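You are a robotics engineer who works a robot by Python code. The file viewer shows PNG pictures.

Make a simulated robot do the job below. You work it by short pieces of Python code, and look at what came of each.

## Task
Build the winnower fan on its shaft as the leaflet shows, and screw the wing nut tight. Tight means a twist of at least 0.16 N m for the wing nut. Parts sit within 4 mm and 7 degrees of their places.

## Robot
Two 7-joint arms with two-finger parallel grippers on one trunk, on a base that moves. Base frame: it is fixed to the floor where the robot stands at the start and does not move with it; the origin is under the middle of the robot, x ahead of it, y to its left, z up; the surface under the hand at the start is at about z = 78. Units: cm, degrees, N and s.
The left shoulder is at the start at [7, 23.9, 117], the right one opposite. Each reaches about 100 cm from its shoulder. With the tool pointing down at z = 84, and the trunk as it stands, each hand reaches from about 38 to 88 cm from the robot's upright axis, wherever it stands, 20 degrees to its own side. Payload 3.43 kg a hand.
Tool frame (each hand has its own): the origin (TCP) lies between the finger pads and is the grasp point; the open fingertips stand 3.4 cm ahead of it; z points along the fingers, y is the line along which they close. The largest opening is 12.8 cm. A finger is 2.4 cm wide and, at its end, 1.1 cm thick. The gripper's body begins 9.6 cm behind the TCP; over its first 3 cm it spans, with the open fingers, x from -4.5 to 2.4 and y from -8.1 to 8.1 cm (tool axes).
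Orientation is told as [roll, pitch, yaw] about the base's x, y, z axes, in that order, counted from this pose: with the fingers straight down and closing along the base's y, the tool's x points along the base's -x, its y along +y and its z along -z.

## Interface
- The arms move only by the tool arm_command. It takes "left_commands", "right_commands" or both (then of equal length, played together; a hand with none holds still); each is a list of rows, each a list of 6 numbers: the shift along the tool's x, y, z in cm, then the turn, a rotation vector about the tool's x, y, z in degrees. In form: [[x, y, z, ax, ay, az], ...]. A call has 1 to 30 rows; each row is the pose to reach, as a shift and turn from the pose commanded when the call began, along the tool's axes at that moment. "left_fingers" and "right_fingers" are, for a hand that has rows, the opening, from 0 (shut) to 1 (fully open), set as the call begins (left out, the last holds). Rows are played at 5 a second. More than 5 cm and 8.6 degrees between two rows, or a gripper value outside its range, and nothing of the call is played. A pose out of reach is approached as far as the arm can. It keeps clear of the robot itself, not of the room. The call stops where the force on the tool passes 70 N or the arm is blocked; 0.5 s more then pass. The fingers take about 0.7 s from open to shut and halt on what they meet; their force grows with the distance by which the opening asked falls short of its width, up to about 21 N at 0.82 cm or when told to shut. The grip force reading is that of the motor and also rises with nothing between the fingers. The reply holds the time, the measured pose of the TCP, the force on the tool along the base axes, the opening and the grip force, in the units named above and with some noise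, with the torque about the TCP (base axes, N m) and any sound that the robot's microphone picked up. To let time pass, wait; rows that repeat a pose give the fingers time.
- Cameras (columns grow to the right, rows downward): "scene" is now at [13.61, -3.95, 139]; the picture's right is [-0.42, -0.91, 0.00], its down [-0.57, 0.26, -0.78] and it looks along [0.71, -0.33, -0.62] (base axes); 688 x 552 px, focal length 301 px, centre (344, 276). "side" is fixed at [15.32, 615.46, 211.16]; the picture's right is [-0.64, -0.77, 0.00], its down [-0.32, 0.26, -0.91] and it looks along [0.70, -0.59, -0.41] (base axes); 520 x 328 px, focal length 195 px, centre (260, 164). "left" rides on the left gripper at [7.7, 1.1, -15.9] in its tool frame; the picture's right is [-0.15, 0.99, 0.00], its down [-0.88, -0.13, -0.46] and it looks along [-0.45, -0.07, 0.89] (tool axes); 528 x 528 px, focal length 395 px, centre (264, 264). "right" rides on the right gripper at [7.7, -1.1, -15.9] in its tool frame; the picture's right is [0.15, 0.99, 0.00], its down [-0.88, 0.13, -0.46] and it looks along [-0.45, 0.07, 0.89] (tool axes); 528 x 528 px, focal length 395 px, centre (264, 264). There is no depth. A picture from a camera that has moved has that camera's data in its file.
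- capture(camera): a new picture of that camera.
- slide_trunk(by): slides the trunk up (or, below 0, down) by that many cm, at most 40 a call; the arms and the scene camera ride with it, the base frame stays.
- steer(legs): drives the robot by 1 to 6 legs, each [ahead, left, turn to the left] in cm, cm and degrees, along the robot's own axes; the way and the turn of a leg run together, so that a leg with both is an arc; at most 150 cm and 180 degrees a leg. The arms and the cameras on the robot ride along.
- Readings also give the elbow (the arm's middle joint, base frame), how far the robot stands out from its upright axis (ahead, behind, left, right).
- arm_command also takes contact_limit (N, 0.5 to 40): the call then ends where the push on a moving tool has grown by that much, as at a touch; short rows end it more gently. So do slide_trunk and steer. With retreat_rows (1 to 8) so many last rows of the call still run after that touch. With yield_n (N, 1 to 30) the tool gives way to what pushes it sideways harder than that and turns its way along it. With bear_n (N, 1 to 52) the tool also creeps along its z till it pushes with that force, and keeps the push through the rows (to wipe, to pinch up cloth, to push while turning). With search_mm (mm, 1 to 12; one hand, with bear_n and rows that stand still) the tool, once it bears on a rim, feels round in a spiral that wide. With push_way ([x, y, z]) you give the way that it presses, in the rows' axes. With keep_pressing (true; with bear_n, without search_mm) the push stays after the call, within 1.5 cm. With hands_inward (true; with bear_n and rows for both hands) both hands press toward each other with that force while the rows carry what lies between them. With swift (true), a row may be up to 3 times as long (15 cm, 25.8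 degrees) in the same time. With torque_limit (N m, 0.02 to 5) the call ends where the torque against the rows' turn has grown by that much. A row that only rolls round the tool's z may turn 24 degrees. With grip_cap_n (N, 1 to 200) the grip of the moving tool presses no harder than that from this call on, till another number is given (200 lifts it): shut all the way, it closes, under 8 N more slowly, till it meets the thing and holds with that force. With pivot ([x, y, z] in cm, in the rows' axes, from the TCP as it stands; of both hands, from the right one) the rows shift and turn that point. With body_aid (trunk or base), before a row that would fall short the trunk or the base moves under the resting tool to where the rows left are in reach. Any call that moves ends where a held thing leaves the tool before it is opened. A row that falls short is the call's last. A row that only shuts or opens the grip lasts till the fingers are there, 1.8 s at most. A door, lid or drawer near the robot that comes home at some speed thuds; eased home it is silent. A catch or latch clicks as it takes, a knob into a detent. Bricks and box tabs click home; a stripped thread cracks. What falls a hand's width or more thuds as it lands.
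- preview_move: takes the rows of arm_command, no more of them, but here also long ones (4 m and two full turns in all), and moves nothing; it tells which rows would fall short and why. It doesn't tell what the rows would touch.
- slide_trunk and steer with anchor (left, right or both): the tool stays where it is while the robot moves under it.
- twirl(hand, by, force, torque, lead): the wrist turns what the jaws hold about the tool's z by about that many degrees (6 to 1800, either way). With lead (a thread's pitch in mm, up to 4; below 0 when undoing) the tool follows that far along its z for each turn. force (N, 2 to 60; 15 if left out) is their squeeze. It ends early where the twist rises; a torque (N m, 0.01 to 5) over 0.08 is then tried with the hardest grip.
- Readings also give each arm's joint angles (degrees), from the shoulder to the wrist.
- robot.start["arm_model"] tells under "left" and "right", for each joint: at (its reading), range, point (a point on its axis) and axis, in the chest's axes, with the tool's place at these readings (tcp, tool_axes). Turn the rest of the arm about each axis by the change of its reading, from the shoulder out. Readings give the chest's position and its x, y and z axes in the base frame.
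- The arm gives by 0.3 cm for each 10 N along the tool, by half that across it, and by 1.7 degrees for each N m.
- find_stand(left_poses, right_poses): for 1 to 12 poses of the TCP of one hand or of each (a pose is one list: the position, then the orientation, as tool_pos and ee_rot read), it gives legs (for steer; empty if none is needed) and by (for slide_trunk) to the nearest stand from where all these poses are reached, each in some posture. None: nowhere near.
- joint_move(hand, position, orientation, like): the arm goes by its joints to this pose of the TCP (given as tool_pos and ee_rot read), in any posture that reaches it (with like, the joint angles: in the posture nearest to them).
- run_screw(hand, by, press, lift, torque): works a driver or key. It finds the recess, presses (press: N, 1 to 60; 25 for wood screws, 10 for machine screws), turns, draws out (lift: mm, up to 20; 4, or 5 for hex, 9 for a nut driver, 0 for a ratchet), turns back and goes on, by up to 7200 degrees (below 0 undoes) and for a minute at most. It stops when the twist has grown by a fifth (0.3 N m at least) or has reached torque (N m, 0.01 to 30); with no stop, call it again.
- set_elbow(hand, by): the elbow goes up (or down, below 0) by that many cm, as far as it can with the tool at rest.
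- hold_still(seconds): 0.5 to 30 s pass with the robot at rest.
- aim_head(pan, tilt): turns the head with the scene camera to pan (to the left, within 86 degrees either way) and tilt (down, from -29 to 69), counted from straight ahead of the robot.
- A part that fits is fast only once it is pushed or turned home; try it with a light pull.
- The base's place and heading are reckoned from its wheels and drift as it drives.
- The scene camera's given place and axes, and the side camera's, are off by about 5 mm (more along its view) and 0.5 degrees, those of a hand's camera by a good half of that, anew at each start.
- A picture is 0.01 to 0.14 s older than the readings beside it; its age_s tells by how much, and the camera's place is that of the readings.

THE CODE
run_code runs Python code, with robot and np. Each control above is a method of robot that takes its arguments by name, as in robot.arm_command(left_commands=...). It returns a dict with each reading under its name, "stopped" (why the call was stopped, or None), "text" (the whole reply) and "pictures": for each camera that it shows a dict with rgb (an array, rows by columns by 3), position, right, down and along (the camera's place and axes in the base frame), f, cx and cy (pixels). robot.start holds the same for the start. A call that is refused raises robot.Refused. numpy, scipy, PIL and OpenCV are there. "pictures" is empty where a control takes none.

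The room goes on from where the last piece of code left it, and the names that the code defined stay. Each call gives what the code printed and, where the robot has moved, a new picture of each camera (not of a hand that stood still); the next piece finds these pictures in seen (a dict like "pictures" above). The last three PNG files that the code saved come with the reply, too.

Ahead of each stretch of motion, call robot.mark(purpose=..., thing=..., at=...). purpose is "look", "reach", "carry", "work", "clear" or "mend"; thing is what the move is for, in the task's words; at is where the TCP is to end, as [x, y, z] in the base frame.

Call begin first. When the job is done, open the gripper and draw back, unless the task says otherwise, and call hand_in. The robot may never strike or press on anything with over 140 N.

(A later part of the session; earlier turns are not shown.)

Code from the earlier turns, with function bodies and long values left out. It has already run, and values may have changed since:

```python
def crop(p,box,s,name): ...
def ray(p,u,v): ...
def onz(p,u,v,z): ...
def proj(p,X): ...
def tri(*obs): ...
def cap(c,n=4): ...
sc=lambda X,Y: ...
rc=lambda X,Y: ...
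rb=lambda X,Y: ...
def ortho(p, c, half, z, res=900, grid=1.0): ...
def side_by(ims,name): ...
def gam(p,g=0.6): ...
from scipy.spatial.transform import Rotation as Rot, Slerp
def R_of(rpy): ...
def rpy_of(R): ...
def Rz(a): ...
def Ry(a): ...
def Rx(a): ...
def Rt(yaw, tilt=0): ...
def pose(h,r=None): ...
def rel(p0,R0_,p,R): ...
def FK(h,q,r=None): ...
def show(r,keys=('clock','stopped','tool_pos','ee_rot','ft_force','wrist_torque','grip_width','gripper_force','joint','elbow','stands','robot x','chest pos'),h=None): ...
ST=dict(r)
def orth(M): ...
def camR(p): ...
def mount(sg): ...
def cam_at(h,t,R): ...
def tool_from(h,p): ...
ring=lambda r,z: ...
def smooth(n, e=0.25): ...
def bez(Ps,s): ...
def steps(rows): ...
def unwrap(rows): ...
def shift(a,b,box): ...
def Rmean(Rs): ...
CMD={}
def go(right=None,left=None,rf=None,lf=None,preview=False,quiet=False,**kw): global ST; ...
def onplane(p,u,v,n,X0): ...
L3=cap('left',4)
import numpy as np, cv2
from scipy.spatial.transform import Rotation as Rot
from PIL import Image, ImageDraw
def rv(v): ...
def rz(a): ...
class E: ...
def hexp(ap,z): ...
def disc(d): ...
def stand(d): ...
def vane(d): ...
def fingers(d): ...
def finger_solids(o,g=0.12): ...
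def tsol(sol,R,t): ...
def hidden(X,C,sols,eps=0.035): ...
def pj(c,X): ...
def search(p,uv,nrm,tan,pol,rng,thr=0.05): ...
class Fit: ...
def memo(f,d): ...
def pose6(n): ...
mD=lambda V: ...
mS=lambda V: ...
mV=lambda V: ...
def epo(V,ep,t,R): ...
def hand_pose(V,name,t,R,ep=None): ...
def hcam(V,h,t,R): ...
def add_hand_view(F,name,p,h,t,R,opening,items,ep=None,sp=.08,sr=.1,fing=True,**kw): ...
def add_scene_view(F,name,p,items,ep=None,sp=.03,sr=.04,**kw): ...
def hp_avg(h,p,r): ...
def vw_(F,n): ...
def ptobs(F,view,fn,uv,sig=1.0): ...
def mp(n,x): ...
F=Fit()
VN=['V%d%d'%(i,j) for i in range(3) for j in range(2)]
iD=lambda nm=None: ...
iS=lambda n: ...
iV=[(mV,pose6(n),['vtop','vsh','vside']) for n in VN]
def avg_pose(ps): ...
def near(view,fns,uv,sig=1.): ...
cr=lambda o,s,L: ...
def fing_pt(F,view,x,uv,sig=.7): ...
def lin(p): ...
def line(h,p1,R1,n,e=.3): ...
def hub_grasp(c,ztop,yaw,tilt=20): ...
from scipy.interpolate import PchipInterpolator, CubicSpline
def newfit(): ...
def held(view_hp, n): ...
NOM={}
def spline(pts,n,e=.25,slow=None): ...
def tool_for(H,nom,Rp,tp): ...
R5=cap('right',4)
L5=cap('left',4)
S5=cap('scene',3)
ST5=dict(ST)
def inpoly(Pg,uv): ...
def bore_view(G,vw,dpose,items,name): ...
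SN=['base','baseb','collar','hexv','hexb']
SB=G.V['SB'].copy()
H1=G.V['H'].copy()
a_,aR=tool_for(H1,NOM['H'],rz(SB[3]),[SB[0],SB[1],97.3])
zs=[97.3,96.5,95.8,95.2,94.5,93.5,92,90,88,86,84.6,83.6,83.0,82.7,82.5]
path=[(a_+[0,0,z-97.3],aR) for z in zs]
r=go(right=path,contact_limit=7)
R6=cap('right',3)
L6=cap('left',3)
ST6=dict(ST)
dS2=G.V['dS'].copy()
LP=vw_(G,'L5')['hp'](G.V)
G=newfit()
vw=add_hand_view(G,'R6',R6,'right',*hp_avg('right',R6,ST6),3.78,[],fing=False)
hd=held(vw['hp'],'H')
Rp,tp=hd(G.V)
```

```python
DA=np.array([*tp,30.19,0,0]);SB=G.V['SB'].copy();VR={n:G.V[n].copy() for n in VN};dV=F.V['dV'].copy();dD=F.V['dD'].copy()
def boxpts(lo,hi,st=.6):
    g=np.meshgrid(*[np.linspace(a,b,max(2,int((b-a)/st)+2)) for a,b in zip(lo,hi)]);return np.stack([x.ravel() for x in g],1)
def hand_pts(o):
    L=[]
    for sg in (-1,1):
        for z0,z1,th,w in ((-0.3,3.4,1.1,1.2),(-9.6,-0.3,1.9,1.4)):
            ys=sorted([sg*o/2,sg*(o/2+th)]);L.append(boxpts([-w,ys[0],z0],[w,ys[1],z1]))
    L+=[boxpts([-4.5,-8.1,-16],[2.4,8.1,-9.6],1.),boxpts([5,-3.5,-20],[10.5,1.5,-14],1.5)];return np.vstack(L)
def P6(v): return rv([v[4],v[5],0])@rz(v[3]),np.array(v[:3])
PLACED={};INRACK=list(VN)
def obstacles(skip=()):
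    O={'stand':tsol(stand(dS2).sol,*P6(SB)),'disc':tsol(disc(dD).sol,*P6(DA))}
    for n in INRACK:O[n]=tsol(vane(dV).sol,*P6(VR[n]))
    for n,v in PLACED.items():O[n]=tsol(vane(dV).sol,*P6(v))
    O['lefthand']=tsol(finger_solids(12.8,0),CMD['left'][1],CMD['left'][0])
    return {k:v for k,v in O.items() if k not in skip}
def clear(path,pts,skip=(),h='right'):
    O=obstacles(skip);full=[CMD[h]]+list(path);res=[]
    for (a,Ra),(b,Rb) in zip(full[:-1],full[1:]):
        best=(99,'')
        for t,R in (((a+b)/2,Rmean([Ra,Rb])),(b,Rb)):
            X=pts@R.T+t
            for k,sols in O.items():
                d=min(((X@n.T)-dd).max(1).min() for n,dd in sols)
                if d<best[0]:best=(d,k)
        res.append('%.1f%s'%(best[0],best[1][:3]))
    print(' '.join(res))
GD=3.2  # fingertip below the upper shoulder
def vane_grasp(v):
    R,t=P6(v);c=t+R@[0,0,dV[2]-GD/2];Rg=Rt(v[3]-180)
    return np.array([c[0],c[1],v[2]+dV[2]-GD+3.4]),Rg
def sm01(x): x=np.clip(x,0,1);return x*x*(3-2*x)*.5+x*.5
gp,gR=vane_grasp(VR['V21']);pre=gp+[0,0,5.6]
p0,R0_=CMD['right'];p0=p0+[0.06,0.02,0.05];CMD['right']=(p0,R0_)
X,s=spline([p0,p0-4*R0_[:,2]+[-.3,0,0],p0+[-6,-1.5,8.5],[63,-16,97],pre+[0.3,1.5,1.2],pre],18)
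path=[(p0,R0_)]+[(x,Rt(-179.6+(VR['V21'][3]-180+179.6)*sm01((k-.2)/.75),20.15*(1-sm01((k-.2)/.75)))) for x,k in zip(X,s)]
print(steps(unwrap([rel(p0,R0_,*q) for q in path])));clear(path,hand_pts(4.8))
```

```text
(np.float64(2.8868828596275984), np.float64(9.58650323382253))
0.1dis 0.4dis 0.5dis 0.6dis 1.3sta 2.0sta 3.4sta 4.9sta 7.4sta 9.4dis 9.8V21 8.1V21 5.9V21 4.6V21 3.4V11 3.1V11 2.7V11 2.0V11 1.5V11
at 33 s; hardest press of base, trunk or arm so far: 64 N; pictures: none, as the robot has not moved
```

```python
def flow(pts,rotfn,dmax=3.4,amax=8.0,ramp=3):
    pts=np.array(pts,float);d=np.r_[0,np.cumsum(np.linalg.norm(np.diff(pts,axis=0),axis=1)**.8)]
    u=np.linspace(0,d[-1],400);X=PchipInterpolator(d,pts)(u);dl=np.linalg.norm(np.diff(X,axis=0),axis=1);L=np.r_[0,np.cumsum(dl)];k=L/L[-1]
    Rs=Rot.from_matrix(np.array([rotfn(x) for x in k]));da=np.degrees((Rs[:-1].inv()*Rs[1:]).magnitude())
    C=np.r_[0,np.cumsum(np.maximum(dl/dmax,da/amax))];n=2
    while True:
        i=np.arange(n);w=np.minimum(1,(np.minimum(i,n-1-i)+.7)/(ramp+.7))
        if w.sum()>=C[-1]:break
        n+=1
    ks=np.interp(np.cumsum(w)/w.sum()*C[-1],C,k)
    return [(np.array([np.interp(x,k,X[:,j]) for j in range(3)]),rotfn(x)) for x in ks]
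y1=VR['V21'][3]-180
path=[(p0,R0_)]+flow([p0,p0-4*R0_[:,2]+[-.3,0,0],p0+[-6,-1.5,8.5],[63,-16,97],pre+[0.3,1.5,1.2],pre],lambda k:Rt(-179.6+(y1+179.6)*sm01((k-.2)/.75),20.15*(1-sm01((k-.2)/.75))))
print(len(path));clear(path,hand_pts(4.8));go(right=path,preview=True)
robot.mark(purpose='reach',thing='vane 1',at=list(map(float,pre)))
r=go(right=path,rf=4.8);print(ST['right_elbow'],ST['right_joint angles'])
```

```text
18
0.1dis 0.4dis 0.5dis 1.2dis 1.5sta 3.2sta 4.8sta 7.5sta 9.2dis 10.4V21 8.6V21 7.3V21 5.2V21 4.2V21 3.2V11 2.8V11 2.0V11 1.5V11
right (np.float64(3.384305525371357), np.float64(7.982157352498264))
every row is in reach
right t 38.4 pos [ 59.48 -29.75  94.29] err [-0.09 -0.1  -0.2 ] [ 0.37 -0.17 -0.01] F [0.1, -0.7, -0.2] T [-0.01, -0.01, -0.01] grip 4.77 0.1 stop None
    {"right joints allow a turn about the tool's z of": [200.0, -130.0], 'stops so far': 1}
[32.76, -50.89, 114.62] [77.7, 71.9, -73.4, 116.9, -91.2, 95.6, -35.1]
at 38 s; hardest press of base, trunk or arm so far: 64 N; pictures: scene, right, side
```

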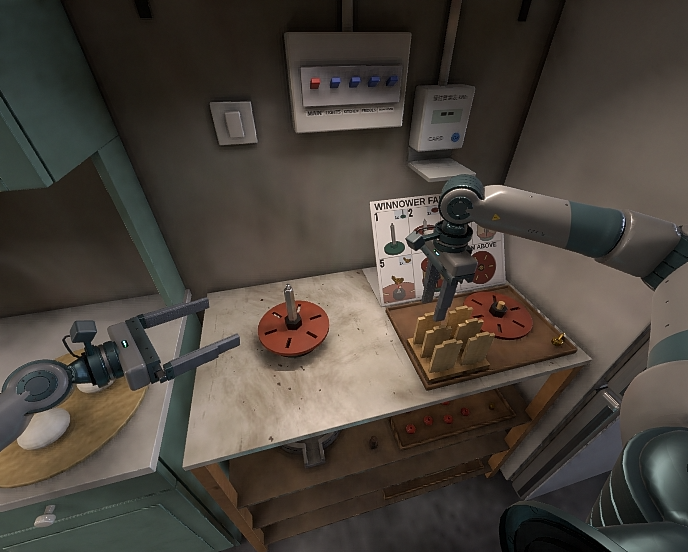

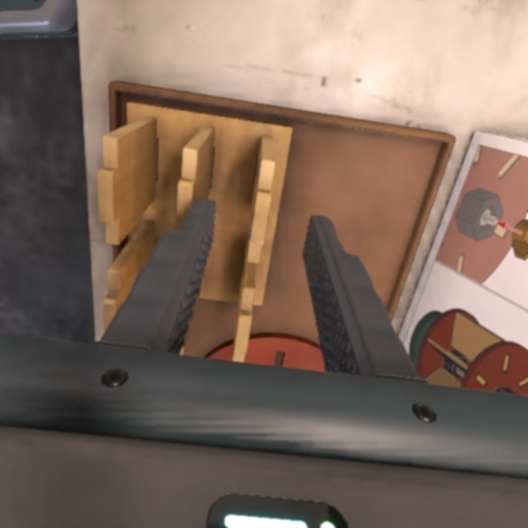

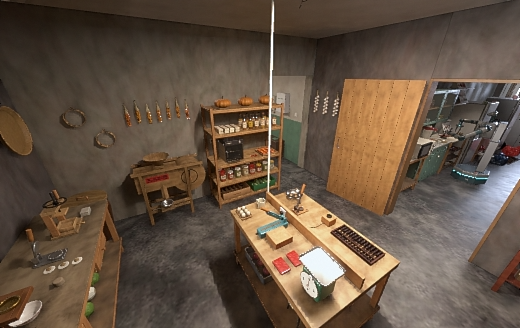

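```python
def locate_at_rack(name,opening,draw=True):
    global G
    p=cap('right',3);PIC[name]=p;G=newfit()
    for n in INRACK:G.add(n,VR[n],[.02,.03,.02,.2,.2,.15])
    a=hp_avg('right',p,ST);t=(2*a[0]+CMD['right'][0])/3;R=Rmean([a[1],a[1],CMD['right'][1]])
    vw=add_hand_view(G,name,p,'right',t,R,opening,[(mV,pose6(n),['vtop','vsh','vside']) for n in INRACK],fing=False)
    G.run((4,3,2,1.5));G.report(['n'+name]);t,R=vw['hp'](G.V)
    print('hand - cmd',t-CMD['right'][0],Rot.from_matrix(R@CMD['right'][1].T).as_rotvec(degrees=True))
    if draw:G.draw(name,(80,100,380,380),800).save('a.png')
    return t,R
PIC={}
CMD['right']=locate_at_rack('R7',4.8)
for n in INRACK:print(n,G.V[n]-VR[n])
```

```text
nR7 [ 0.051  0.068  0.     0.065 -0.032  0.026] +- [0.02 0.03 0.04 0.09 0.08 0.07]
R7:257/0.26
hand - cmd [ 0.01 -0.01 -0.16] [ 0.33 -0.18  0.03]
V00 [-0.01  0.01  0.    0.02 -0.05 -0.06]
V01 [ 0.01 -0.01 -0.   -0.14 -0.02  0.08]
V10 [-0.01  0.   -0.   -0.03 -0.01 -0.01]
V11 [ 0.    0.01 -0.   -0.03 -0.14  0.03]
V20 [ 0.   -0.01  0.    0.1   0.07  0.02]
V21 [-0.   -0.01  0.    0.13  0.04 -0.04]
at 38 s; hardest press of base, trunk or arm so far: 64 N; pictures: a.png
```

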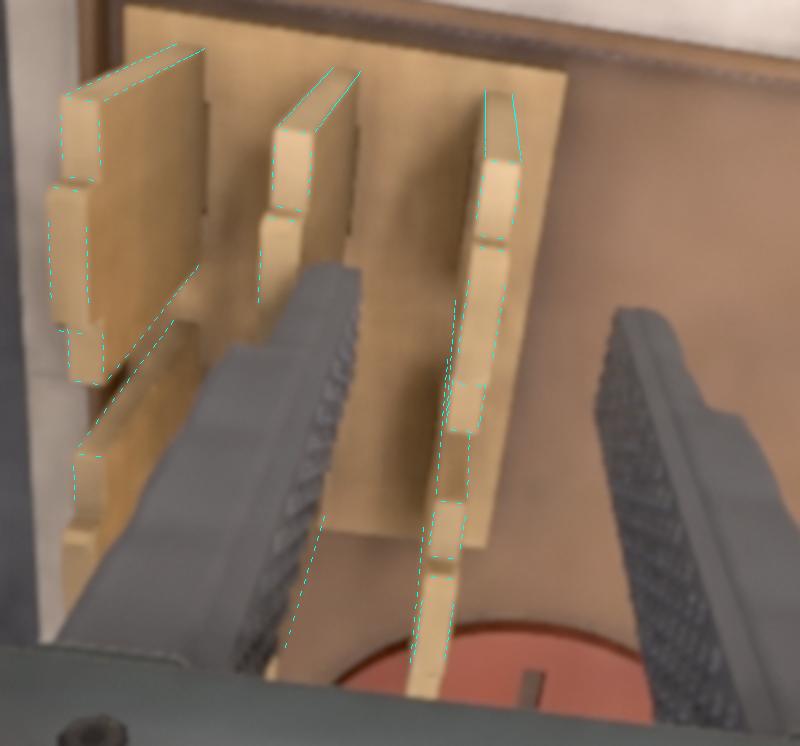

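```python
RS=(dD[2]+dD[3])/2
def slot_pose(k,dz=0,D=None):
    D=DA if D is None else D
    a=D[3]+60*k;c=P6(D)[1]+P6(D)[0]@rz(60*k)@[RS,0,0];return np.array([c[0],c[1],c[2]+dz,a%180,0,0])
def vane_pts(H,nom):
    X=np.vstack([boxpts([-dV[0]/2,-.39,0],[dV[0]/2,.39,dV[2]]),boxpts([-1.5,-.39,-.9],[1.5,.39,dV[2]+.9])]);return X@(rv(H[3:])@nom).T+H[:3]
NOM['HV']=Rt(-90).T@rz(90)
HV0=np.array([0,0,dV[2]-GD+3.4,0,0,0])
def carry_path(vn,k,via,H,hover=1.7):
    p0,R0_=CMD['right'];sp=slot_pose(k,hover);e,eR=tool_for(H,NOM['HV'],rz(sp[3]),sp[:3]);y0=rpy_of(R0_)[2];y1=sp[3]-180
    off=np.array([0,0,H[2]]);dR0=R0_@Rt(y0).T;dR1=eR@Rt(y1).T;sl=Slerp([0,1],Rot.from_matrix([dR0,dR1]))
    pts=[p0,p0+[0,0,2.2]]+[np.array(v)+off for v in via]+[e+[0,0,1.5],e]
    rot=lambda q:sl(float(sm01((q-.2)/.6))).as_matrix()@Rt(y0+(y1-y0)*sm01((q-.2)/.6))
    return flow(pts,rot)
robot.mark(purpose='reach',thing='vane 1',at=list(map(float,gp)))
r=go(right=line('right',gp,gR,5),rf=2.2)
r=go(right=[(gp,gR)],rf=0)
INRACK.remove('V21')
path=carry_path('V21',1,[[60.5,-25,85],[66,-8,88],[70,4,88.3],[74.5,5.6,87.5]],HV0)
print(len(path));clear(path,np.vstack([hand_pts(.8),vane_pts(HV0,NOM['HV'])]));go(right=path,preview=True)
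```

```text
right t 39.9 pos [ 59.56 -29.75  88.93] err [-0.01 -0.1   0.04] [ 0.02  0.1  -0.  ] F [1.2, 0.6, -0.3] T [0.0, 0.02, 0.0] grip 2.17 0.1 stop None
    {"right joints allow a turn about the tool's z of": [200.0, -130.0], 'stops so far': 1}
right t 40.4 pos [ 59.53 -29.71  88.73] err [-0.04 -0.06 -0.16] [ 0.04  0.2  -0.  ] F [0.1, 0.0, -0.7] T [0.01, 0.02, -0.02] grip 0.76 21.1 stop None
    {'left_mean force': [-0.27, -0.22, -0.02], 'right_mean force': [-0.14, 0.26, 0.33], "right joints allow a turn about the tool's z of": [200.0, -130.0], 'stops so far': 1}
18
1.5V11 1.5V11 2.3V11 2.4V11 2.5V11 3.9V11 6.2V11 5.6dis 4.2dis 4.3dis 4.4dis 4.3sta 4.0sta 3.5dis 2.5sta 1.5dis 0.9dis 0.8dis
right (np.float64(3.24516948760962), np.float64(1.5071106237671221))
every row is in reach
at 40 s; hardest press of base, trunk or arm so far: 64 N; pictures: scene, right, side
```

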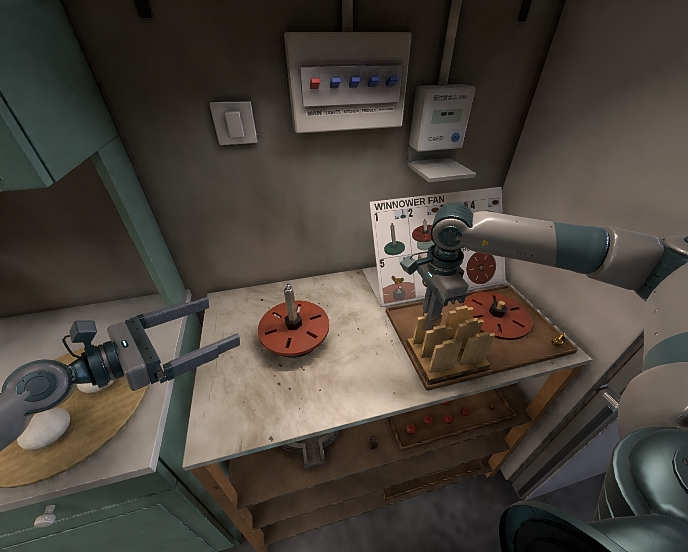

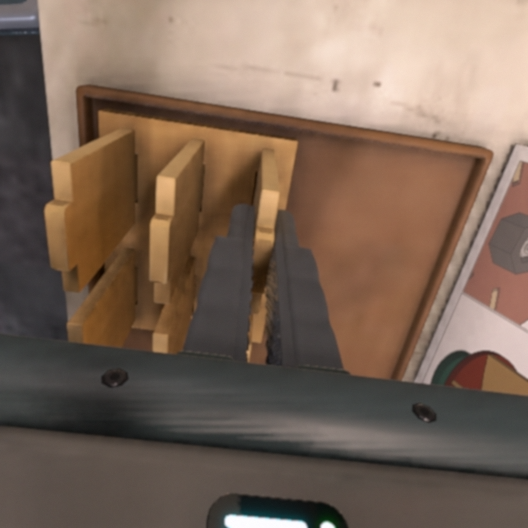

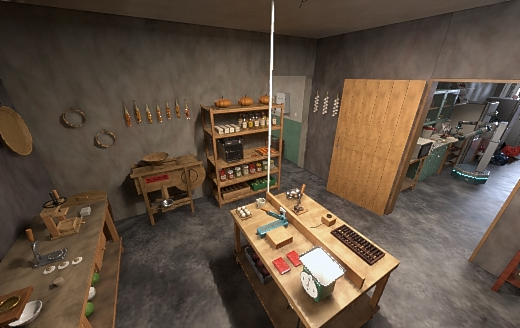

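```python
robot.mark(purpose='carry',thing='vane 1',at=list(map(float,path[-1][0])))
r=go(right=path);print(ST['right_elbow'],ST['right_joint angles'])
LP=vw_(G,'L6')['hp'](G.V) if any(v['name']=='L6' for v in G.views) else LP
def vocc(opening): pass
def measure_hover(name,H0,k,freedims=False,opening=.76):
    global G,vw,hv
    pr_,pl_=cap('right',4),cap('left',3);PIC['R'+name]=pr_;PIC['L'+name]=pl_;G=newfit()
    G.add('dV',dV,[.03,.02,.3,.02,.03,.2,.2] if freedims else 0);G.add('dS',dS2,0)
    G.add('H',H0,[.2,.03,.3 if freedims else .15,.3,1,.3]);G.add('DA',DA,[.08,.08,.015,1,.15,.15]);G.add('SB',SB,[.08,.08,.02,1,0,0])
    for n,v in PLACED.items():G.add('P'+n,v,[.06,.06,.02,1,1.5,.5])
    G.par['H'][1][:]=H0
    a=hp_avg('right',pr_,ST);t=(2*a[0]+CMD['right'][0])/3;R=Rmean([a[1],a[1],CMD['right'][1]])
    vw=add_hand_view(G,'R',pr_,'right',t,R,opening,[],fing=False);hv=held(vw['hp'],'H');NOM['H']=NOM['HV']
    pls=[(mV,pose6('P'+n),['vtop','vsh','vside']) for n in PLACED]
    vw['items']+=[(mD,pose6('DA'),['rim','slot']),(mV,hv,['vsh','vside','vlowend']),(mS,pose6('SB'),['hext'])]+pls
    vw['occ']=lambda V:tsol(finger_solids(opening+.25,.08),*vw['hp'](V)[::-1])
    v2=add_hand_view(G,'L',pl_,'left',*LP,12.8,[(mD,pose6('DA'),['rim','rimb','slot','hub']),(mV,hv,['vtop','vsh','vside','vlow','vlowv','vlowsh','vlowend']),(mS,pose6('SB'),['baseb','hexv','hext'])]+pls,fing=False,sp=.03,sr=.05)
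    o2=v2['occ'];v2['occ']=lambda V:o2(V)+tsol(finger_solids(opening,.1),*vw['hp'](V)[::-1])
    G.run((4,3,2,1.5,1.5));G.report(['H','DA','nR','nL']+(['dV'] if freedims else [])+['P'+n for n in PLACED])
    Rv_,tv=hv(G.V);sp=slot_pose(k,0,G.V['DA']);tab=tv-Rv_[:,2]*dV[6]
    print('tab bottom - slot (along, across, up)',rz(sp[3]).T@(tab-sp[:3]),'rot',Rot.from_matrix(rz(sp[3]).T@Rv_).as_rotvec(degrees=True))
    c=pj(vw['cam'](G.V),sp[:3]).astype(int);c2=pj(v2['cam'](G.V),sp[:3]+[0,0,3.5]).astype(int)
    side_by([G.draw('R',(c[0]-70,c[1]-80,c[0]+70,c[1]+60),700),G.draw('L',(c2[0]-80,c2[1]-80,c2[0]+80,c2[1]+80),800)],'a.png')
measure_hover('8',HV0,1,True)
```

```text
right t 45.3 pos [76.08  5.02 93.48] err [-0.11  0.13 -0.06] [0.   0.   0.11] F [0.1, 0.7, -0.5] T [0.0, 0.02, -0.01] grip 0.76 21.6 stop None
    {"right joints allow a turn about the tool's z of": [200.0, -140.0], 'stops so far': 1}
[57.81, -23.65, 114.6] [85.8, 21.2, -82.3, 85.4, -94.6, 95.7, -26.8]
H [-0.049 -0.012  9.032 -0.021  0.093 -0.077] +- [0.03 0.01 0.05 0.1  0.2  0.13]
DA [76.147 -1.064 82.754 30.36   0.106 -0.008] +- [0.03 0.03 0.01 0.09 0.08 0.08]
nR [ 0.012  0.058  0.    -0.016 -0.001  0.038] +- [0.03 0.03 0.03 0.09 0.07 0.07]
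nL [ 0.01   0.004  0.008 -0.007 -0.013 -0.   ] +- [0.03 0.03 0.02 0.04 0.04 0.05]
dV [6.134 0.749 8.9   3.005 0.888 2.911 0.895] +- [0.02 0.01 0.05 0.02 0.02 0.13 0.06]
R:154/0.29 L:331/0.22
tab bottom - slot (along, across, up) [ 0.12 -0.    0.68] rot [-0.03 -0.04  0.02]
at 45 s; hardest press of base, trunk or arm so far: 64 N; pictures: scene, right, side, a.png
```

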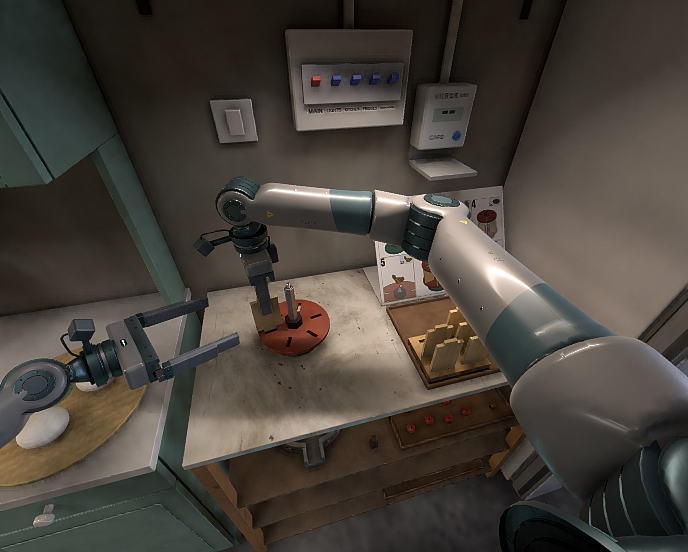

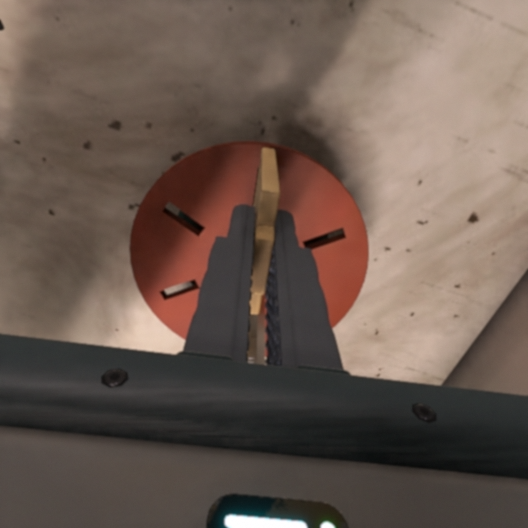

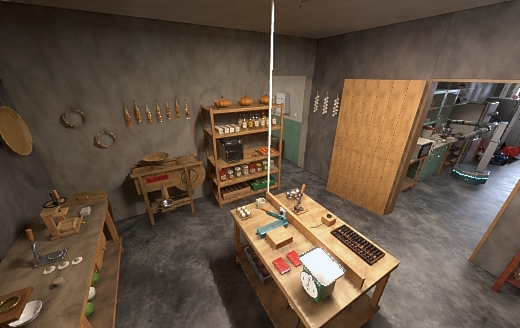

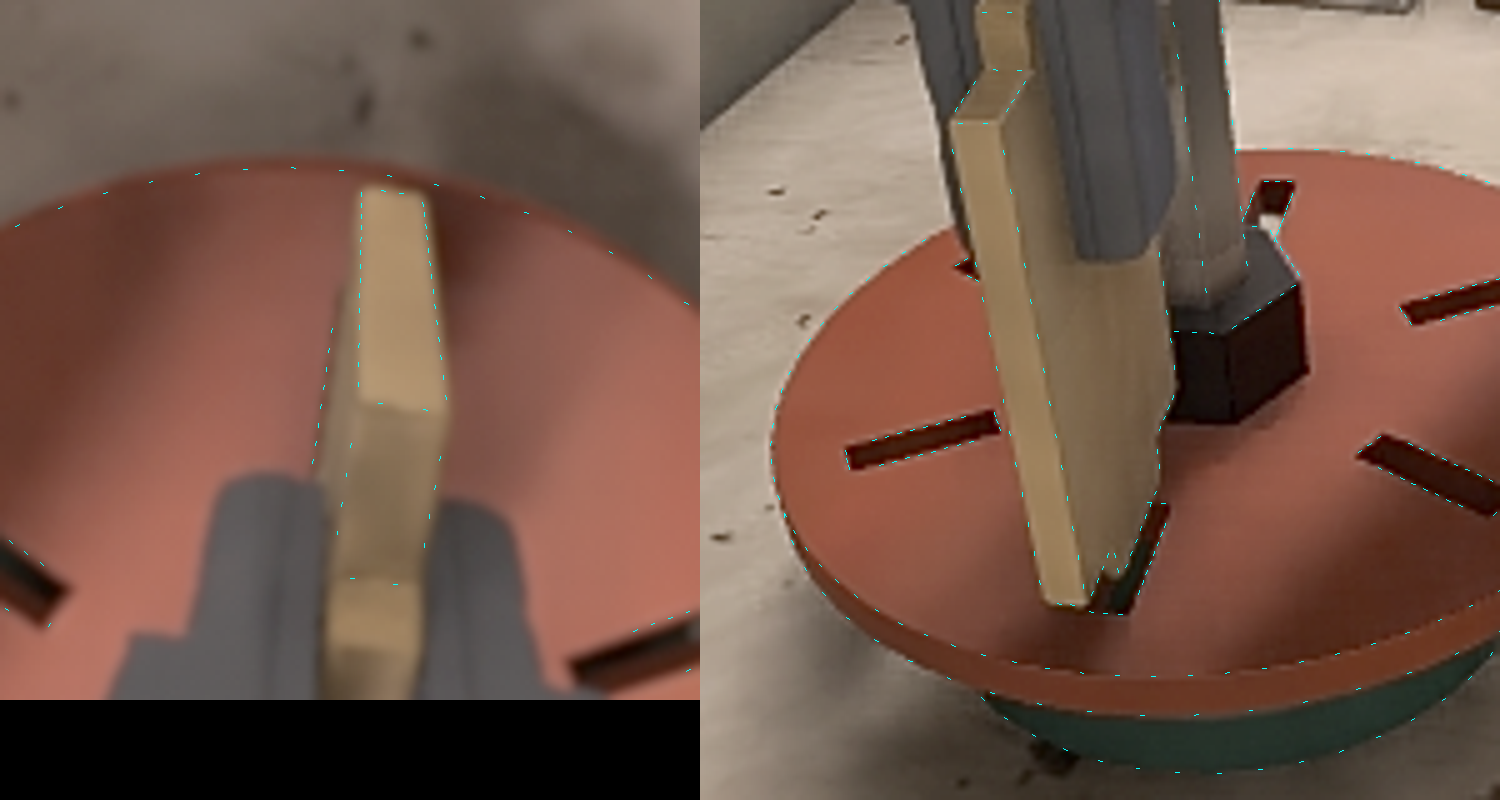

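```python
dV=G.V['dV'].copy();dV[5]=3.0;dV[6]=.89
def insert(k,name):
    global DA,HV
    HV=G.V['H'].copy();DA=G.V['DA'].copy();CMD['right']=vw['hp'](G.V)
    for n in PLACED:PLACED[n]=G.V['P'+n].copy()
    sp=slot_pose(k);e,eR=tool_for(HV,NOM['HV'],rz(sp[3]),sp[:3])
    path=[(e+[0,0,z],eR) for z in (1.35,1.1,.85,.55,.25,0,-.15)]
    robot.mark(purpose='carry',thing=name,at=list(map(float,e)))
    r=go(right=path,contact_limit=6)
    t,R=pose('right');print('above seat',t-e)
    return e,eR
def check_seat(name,k,opening=.76):
    print('--seat');measure_hover(name,HV,k,False,opening)
    Rv_,tv=hv(G.V);print('shoulder above disc',tv[2]-G.V['DA'][2])
e,eR=insert(1,'vane 1');check_seat('9',1)
```

```text
right t 47.0 pos [76.12  4.81 91.84] err [-0.01 -0.08  0.19] [-0.01 -0.02  0.02] F [-1.7, 0.8, 5.4] T [-0.06, 0.09, -0.02] grip 0.76 20.5 stop None
    {"right joints allow a turn about the tool's z of": [200.0, -140.0], 'stops so far': 1}
above seat [-0.01 -0.08  0.04]
--seat
H [-0.043 -0.014  9.003  0.007  0.104 -0.094] +- [0.02 0.01 0.03 0.09 0.16 0.13]
DA [76.161 -1.066 82.748 30.324  0.102  0.053] +- [0.03 0.03 0.01 0.09 0.08 0.08]
nR [ 0.013  0.023  0.023 -0.03   0.02   0.033] +- [0.03 0.03 0.02 0.08 0.08 0.07]
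nL [-0.001  0.001  0.02  -0.009 -0.017 -0.009] +- [0.03 0.03 0.02 0.04 0.04 0.05]
R:149/0.30 L:297/0.18
tab bottom - slot (along, across, up) [-0.05  0.03 -0.83] rot [0.01 0.01 0.07]
shoulder above disc 0.07382563727644254
at 47 s; hardest press of base, trunk or arm so far: 64 N; pictures: scene, right, side, a.png
```

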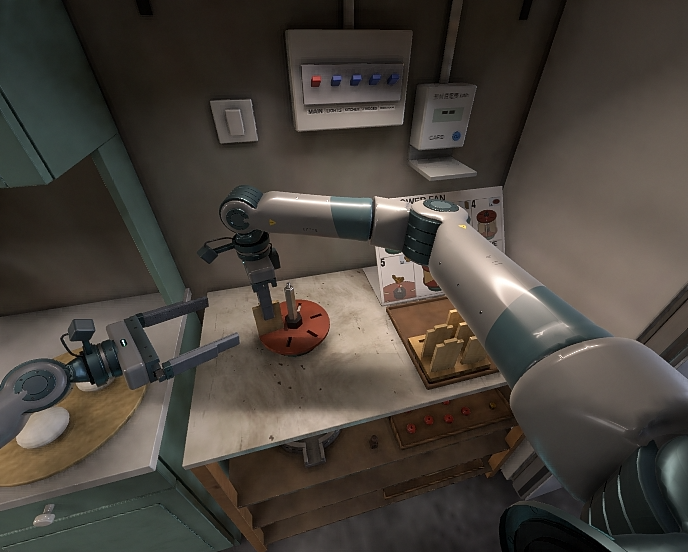

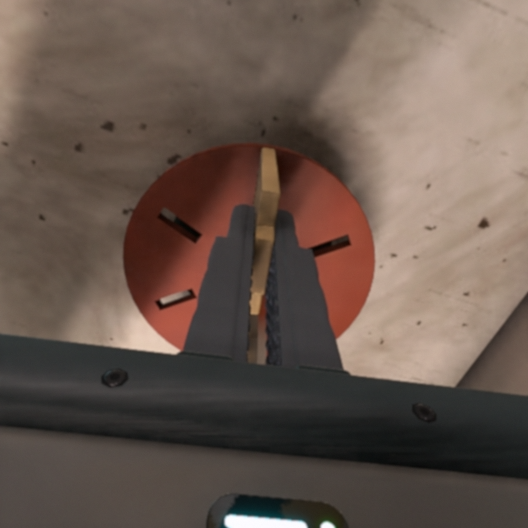

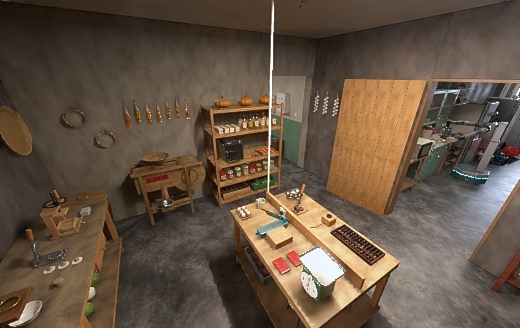

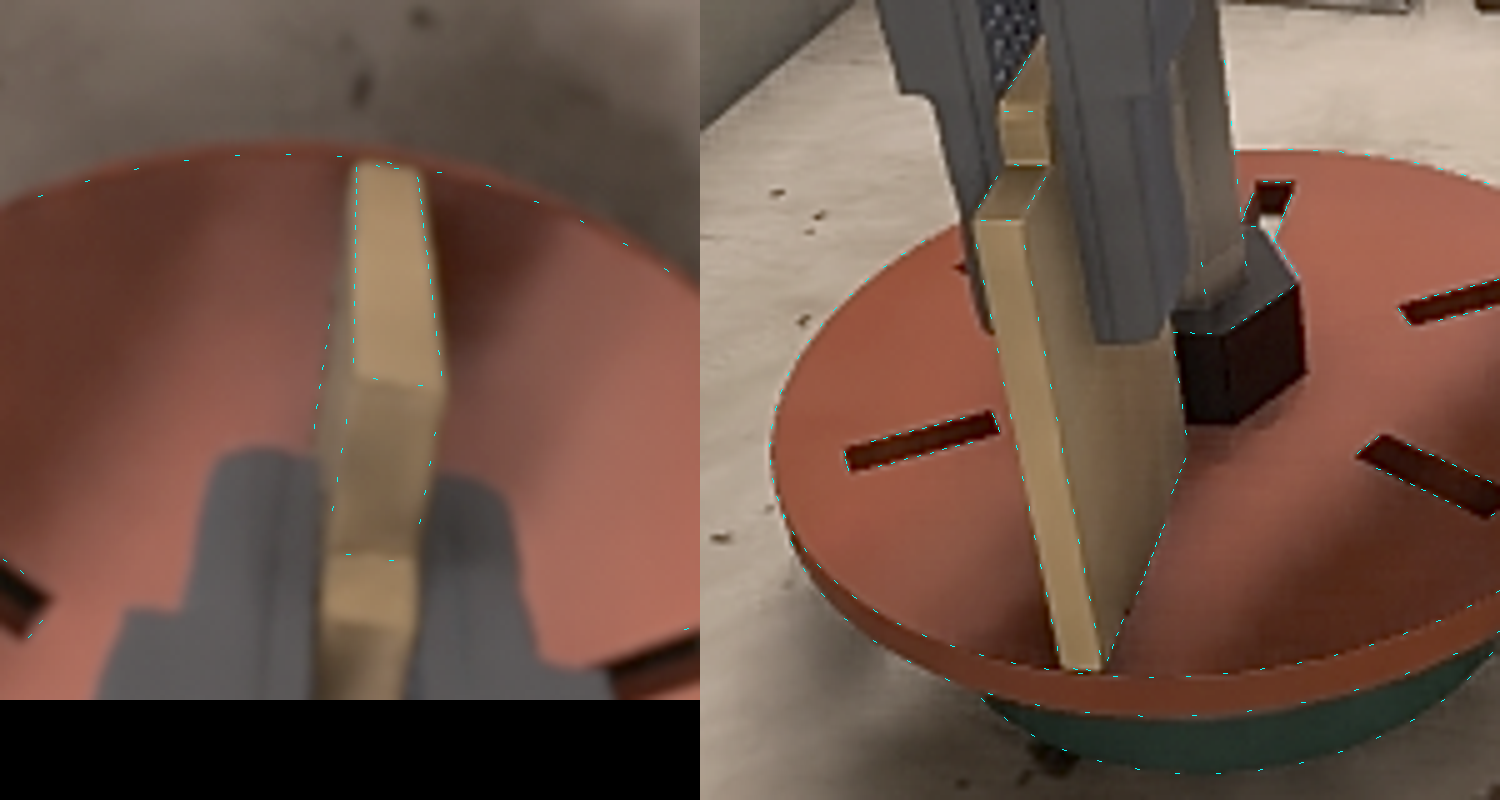

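```python
def to_rack(vn,via,name,k_done,vn_done,run=True):
    PLACED[vn_done]=slot_pose(k_done)
    p0,R0_=CMD['right'];gp,gR=vane_grasp(VR[vn]);y0=rpy_of(R0_)[2];y1=VR[vn][3]-180
    sl=Slerp([0,1],Rot.from_matrix([R0_@Rt(y0).T,np.eye(3)]))
    rot=lambda q:sl(float(sm01((q-.14)/.62))).as_matrix()@Rt(y0+(y1-y0)*sm01((q-.14)/.62))
    path=[(p0,R0_)]+flow([p0,p0+[0,0,3],p0+[0,0,5.5]]+via+[gp+[0,0,6.5],gp+[0,0,4],gp],rot)
    print(len(path));clear(path,hand_pts(2.2))
    if not run: go(right=path,preview=True);return path
    robot.mark(purpose='reach',thing=name,at=list(map(float,gp)))
    r=go(right=path,rf=2.2);print(ST['right_elbow'],ST['right_joint angles']);return path
path=to_rack('V11',[[71.5,3,99.5],[64,-12,100],[57,-26.5,98]],'vane 2',1,'V21',run=False)
```

```text
21
0.7V21 0.7V21 0.7V21 0.7V21 1.4V21 2.5sta 2.8sta 3.6sta 5.5sta 7.3sta 9.9sta 11.3V01 8.2V01 6.6V01 5.8V11 5.1V11 3.5V11 0.7V11 0.7V11 0.7V11 0.7V11
right (np.float64(3.2847396060282015), np.float64(1.2935406767098183))
every row is in reach
at 47 s; hardest press of base, trunk or arm so far: 64 N; pictures: scene, side
```

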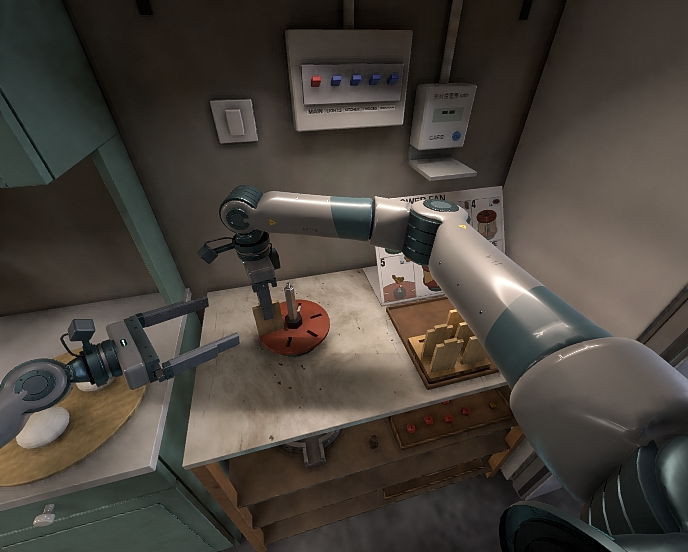

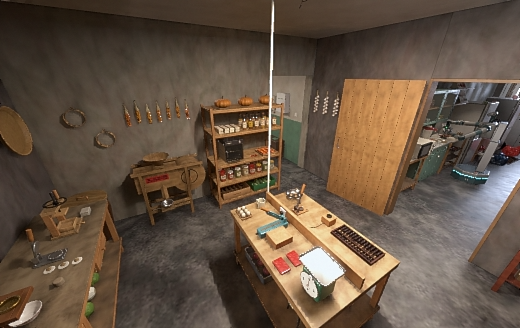

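```python
def to_rack(vn,via,name,k_done,vn_done):
    PLACED[vn_done]=slot_pose(k_done)
    p0,R0_=CMD['right'];gp,gR=vane_grasp(VR[vn]);y0=rpy_of(R0_)[2];y1=VR[vn][3]-180;pre=gp+[0,0,5.6]
    sl=Slerp([0,1],Rot.from_matrix([R0_@Rt(y0).T,np.eye(3)]))
    rot=lambda q:sl(float(sm01((q-.16)/.74))).as_matrix()@Rt(y0+(y1-y0)*sm01((q-.16)/.74))
    path=[(p0,R0_)]+flow([p0,p0+[0,0,3],p0+[0,0,5.5]]+via+[pre],rot)
    print(len(path));clear(path,hand_pts(2.2));return path
def run_to_rack(path,name):
    robot.mark(purpose='reach',thing=name,at=list(map(float,path[-1][0]-[0,0,5.6])))
    r=go(right=path,rf=2.2);print(ST['right_elbow'],ST['right_joint angles'])
    CMD['right']=locate_at_rack('R'+name,2.2)
def grip_vane(vn):
    gp,gR=vane_grasp(G.V[vn])
    r=go(right=line('right',gp,gR,5),quiet=True);print(r['right_ft_force'],r['stopped'])
    r=go(right=[(gp,gR)],rf=0);INRACK.remove(vn)
path=to_rack('V11',[[71.5,3,99.5],[64,-12,99.5],[57,-26,96.3]],'vane 2',1,'V21')
run_to_rack(path,'vane 2')
```

```text
19
0.7V21 0.7V21 0.7V21 0.7V21 1.4V21 2.4sta 2.7sta 3.5sta 5.1sta 7.1sta 9.7sta 11.3V01 8.5V01 6.2V11 4.5V11 3.5V11 2.6V11 1.8V11 1.5V11
right t 52.5 pos [ 55.4  -29.02  94.53] err [-0.01 -0.06  0.01] [-0.02 -0.1  -0.19] F [-0.1, -0.6, 0.2] T [-0.01, 0.0, 0.0] grip 2.26 0.0 stop None
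    {"right joints allow a turn about the tool's z of": [200.0, -140.0], 'stops so far': 1}
[30.19, -51.87, 115.12] [80.6, 75.6, -76.1, 124.5, -89.5, 95.2, -30.9]
nRvane 2 [ 0.05   0.018 -0.003  0.036  0.021 -0.119] +- [0.02 0.03 0.06 0.09 0.08 0.08]
Rvane 2:203/0.31
hand - cmd [ 0.   -0.03 -0.03] [ 0.   -0.1  -0.24]
at 53 s; hardest press of base, trunk or arm so far: 64 N; pictures: scene, right, side, a.png
```

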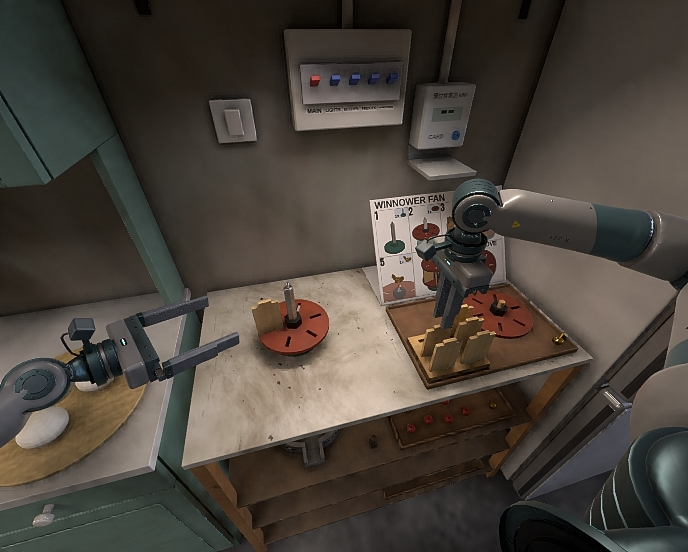

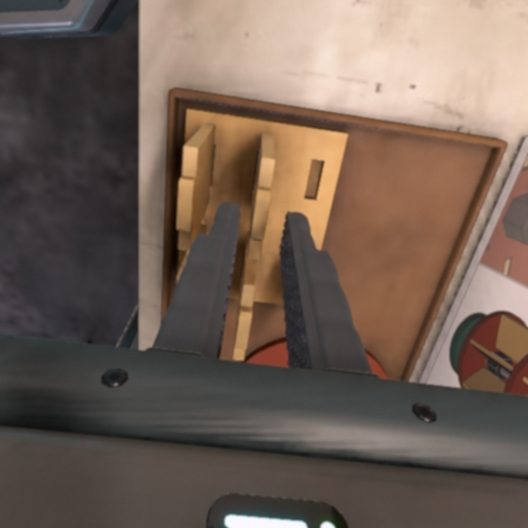

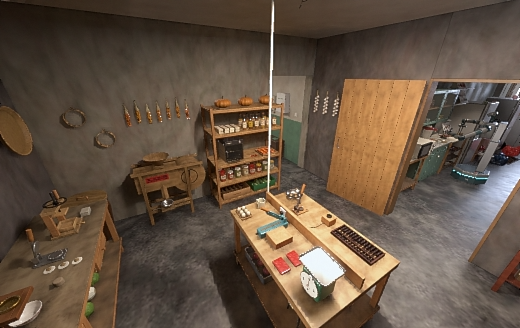

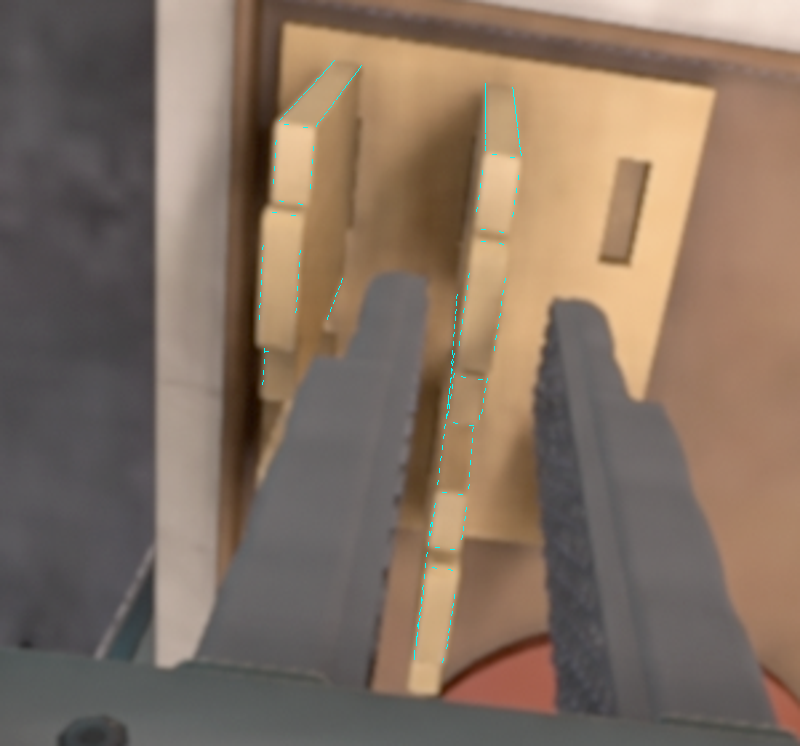

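```python
grip_vane('V11')
HV0=np.array([0,0,dV[2]-GD+3.4-.05,0,0,0])
def plan_carry(vn,k,via):
    path=carry_path(vn,k,via,HV0)
    print(len(path));clear(path,np.vstack([hand_pts(.8),vane_pts(HV0,NOM['HV'])]));return path
path=plan_carry('V11',0,[[56.6,-24.5,85],[68,-16,87.5],[80,-8.5,88],[82.6,-1,87.5]]);go(right=path,preview=True)
```

```text
{"right joints allow a turn about the tool's z of": [200.0, -140.0], 'stops so far': 1}
[0.2, -0.7, -0.5] None
right t 54.5 pos [ 55.51 -28.98  88.99] err [ 0.1  -0.05  0.07] [-0.06  0.21  0.08] F [0.0, 0.3, 0.3] T [0.0, -0.04, 0.01] grip 0.74 21.1 stop None
    {'left_mean force': [-0.47, -0.22, -0.23], 'right_mean force': [0.03, 0.07, 0.19], "right joints allow a turn about the tool's z of": [200.0, -140.0], 'stops so far': 1}
18
1.5V01 1.5V01 2.4V01 2.6V01 3.6V01 5.5V01 7.5V01 5.8dis 4.4dis 4.1dis 4.2dis 4.3dis 3.6sta 2.8dis 2.4sta 1.5dis 0.9dis 0.8dis
right (np.float64(3.390124039494636), np.float64(6.897790595562245))
every row is in reach
at 55 s; hardest press of base, trunk or arm so far: 64 N; pictures: scene, right, side
```

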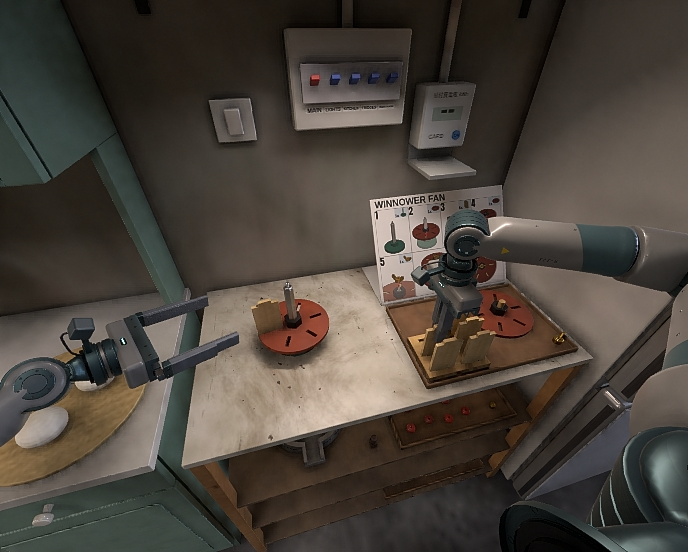

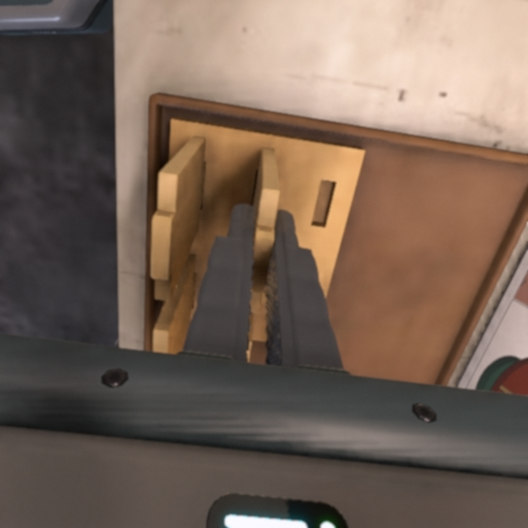

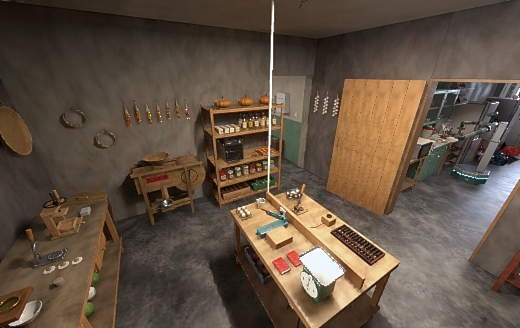

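```python
def run_carry(path,name,k):
    robot.mark(purpose='carry',thing=name,at=list(map(float,path[-1][0])))
    r=go(right=path);print(ST['right_elbow'],ST['right_joint angles'])
    measure_hover(name,HV0,k)
run_carry(path,'vane 2',0)
```

```text
right t 59.3 pos [81.03  1.8  93.56] err [-0.2  -0.12  0.05] [0.09 0.05 0.34] F [-0.8, -0.2, -1.4] T [-0.09, -0.02, -0.02] grip 0.74 21.3 stop None
    {"right joints allow a turn about the tool's z of": [150.0, -190.0], 'stops so far': 1}
[57.89, -23.16, 113.98] [85.7, 20.6, -81.0, 74.6, -96.1, 95.9, 22.6]
H [-0.054 -0.008  9.199  0.275  0.28   0.051] +- [0.02 0.02 0.03 0.12 0.16 0.17]
DA [76.131 -1.025 82.757 30.181  0.147 -0.048] +- [0.03 0.03 0.01 0.12 0.08 0.1 ]
nR [ 0.077 -0.04  -0.073 -0.017  0.05   0.017] +- [0.03 0.03 0.03 0.08 0.08 0.08]
nL [-0.005  0.003 -0.01   0.007 -0.012 -0.003] +- [0.02 0.03 0.02 0.04 0.04 0.05]
PV21 [76.118  4.822 82.774 90.393 -0.185 -0.093] +- [0.03 0.03 0.01 0.16 0.16 0.14]
R:157/0.33 L:410/0.27
tab bottom - slot (along, across, up) [-0.19 -0.12  0.6 ] rot [ 0.31 -0.23  0.37]
at 59 s; hardest press of base, trunk or arm so far: 64 N; pictures: scene, right, side, a.png
```

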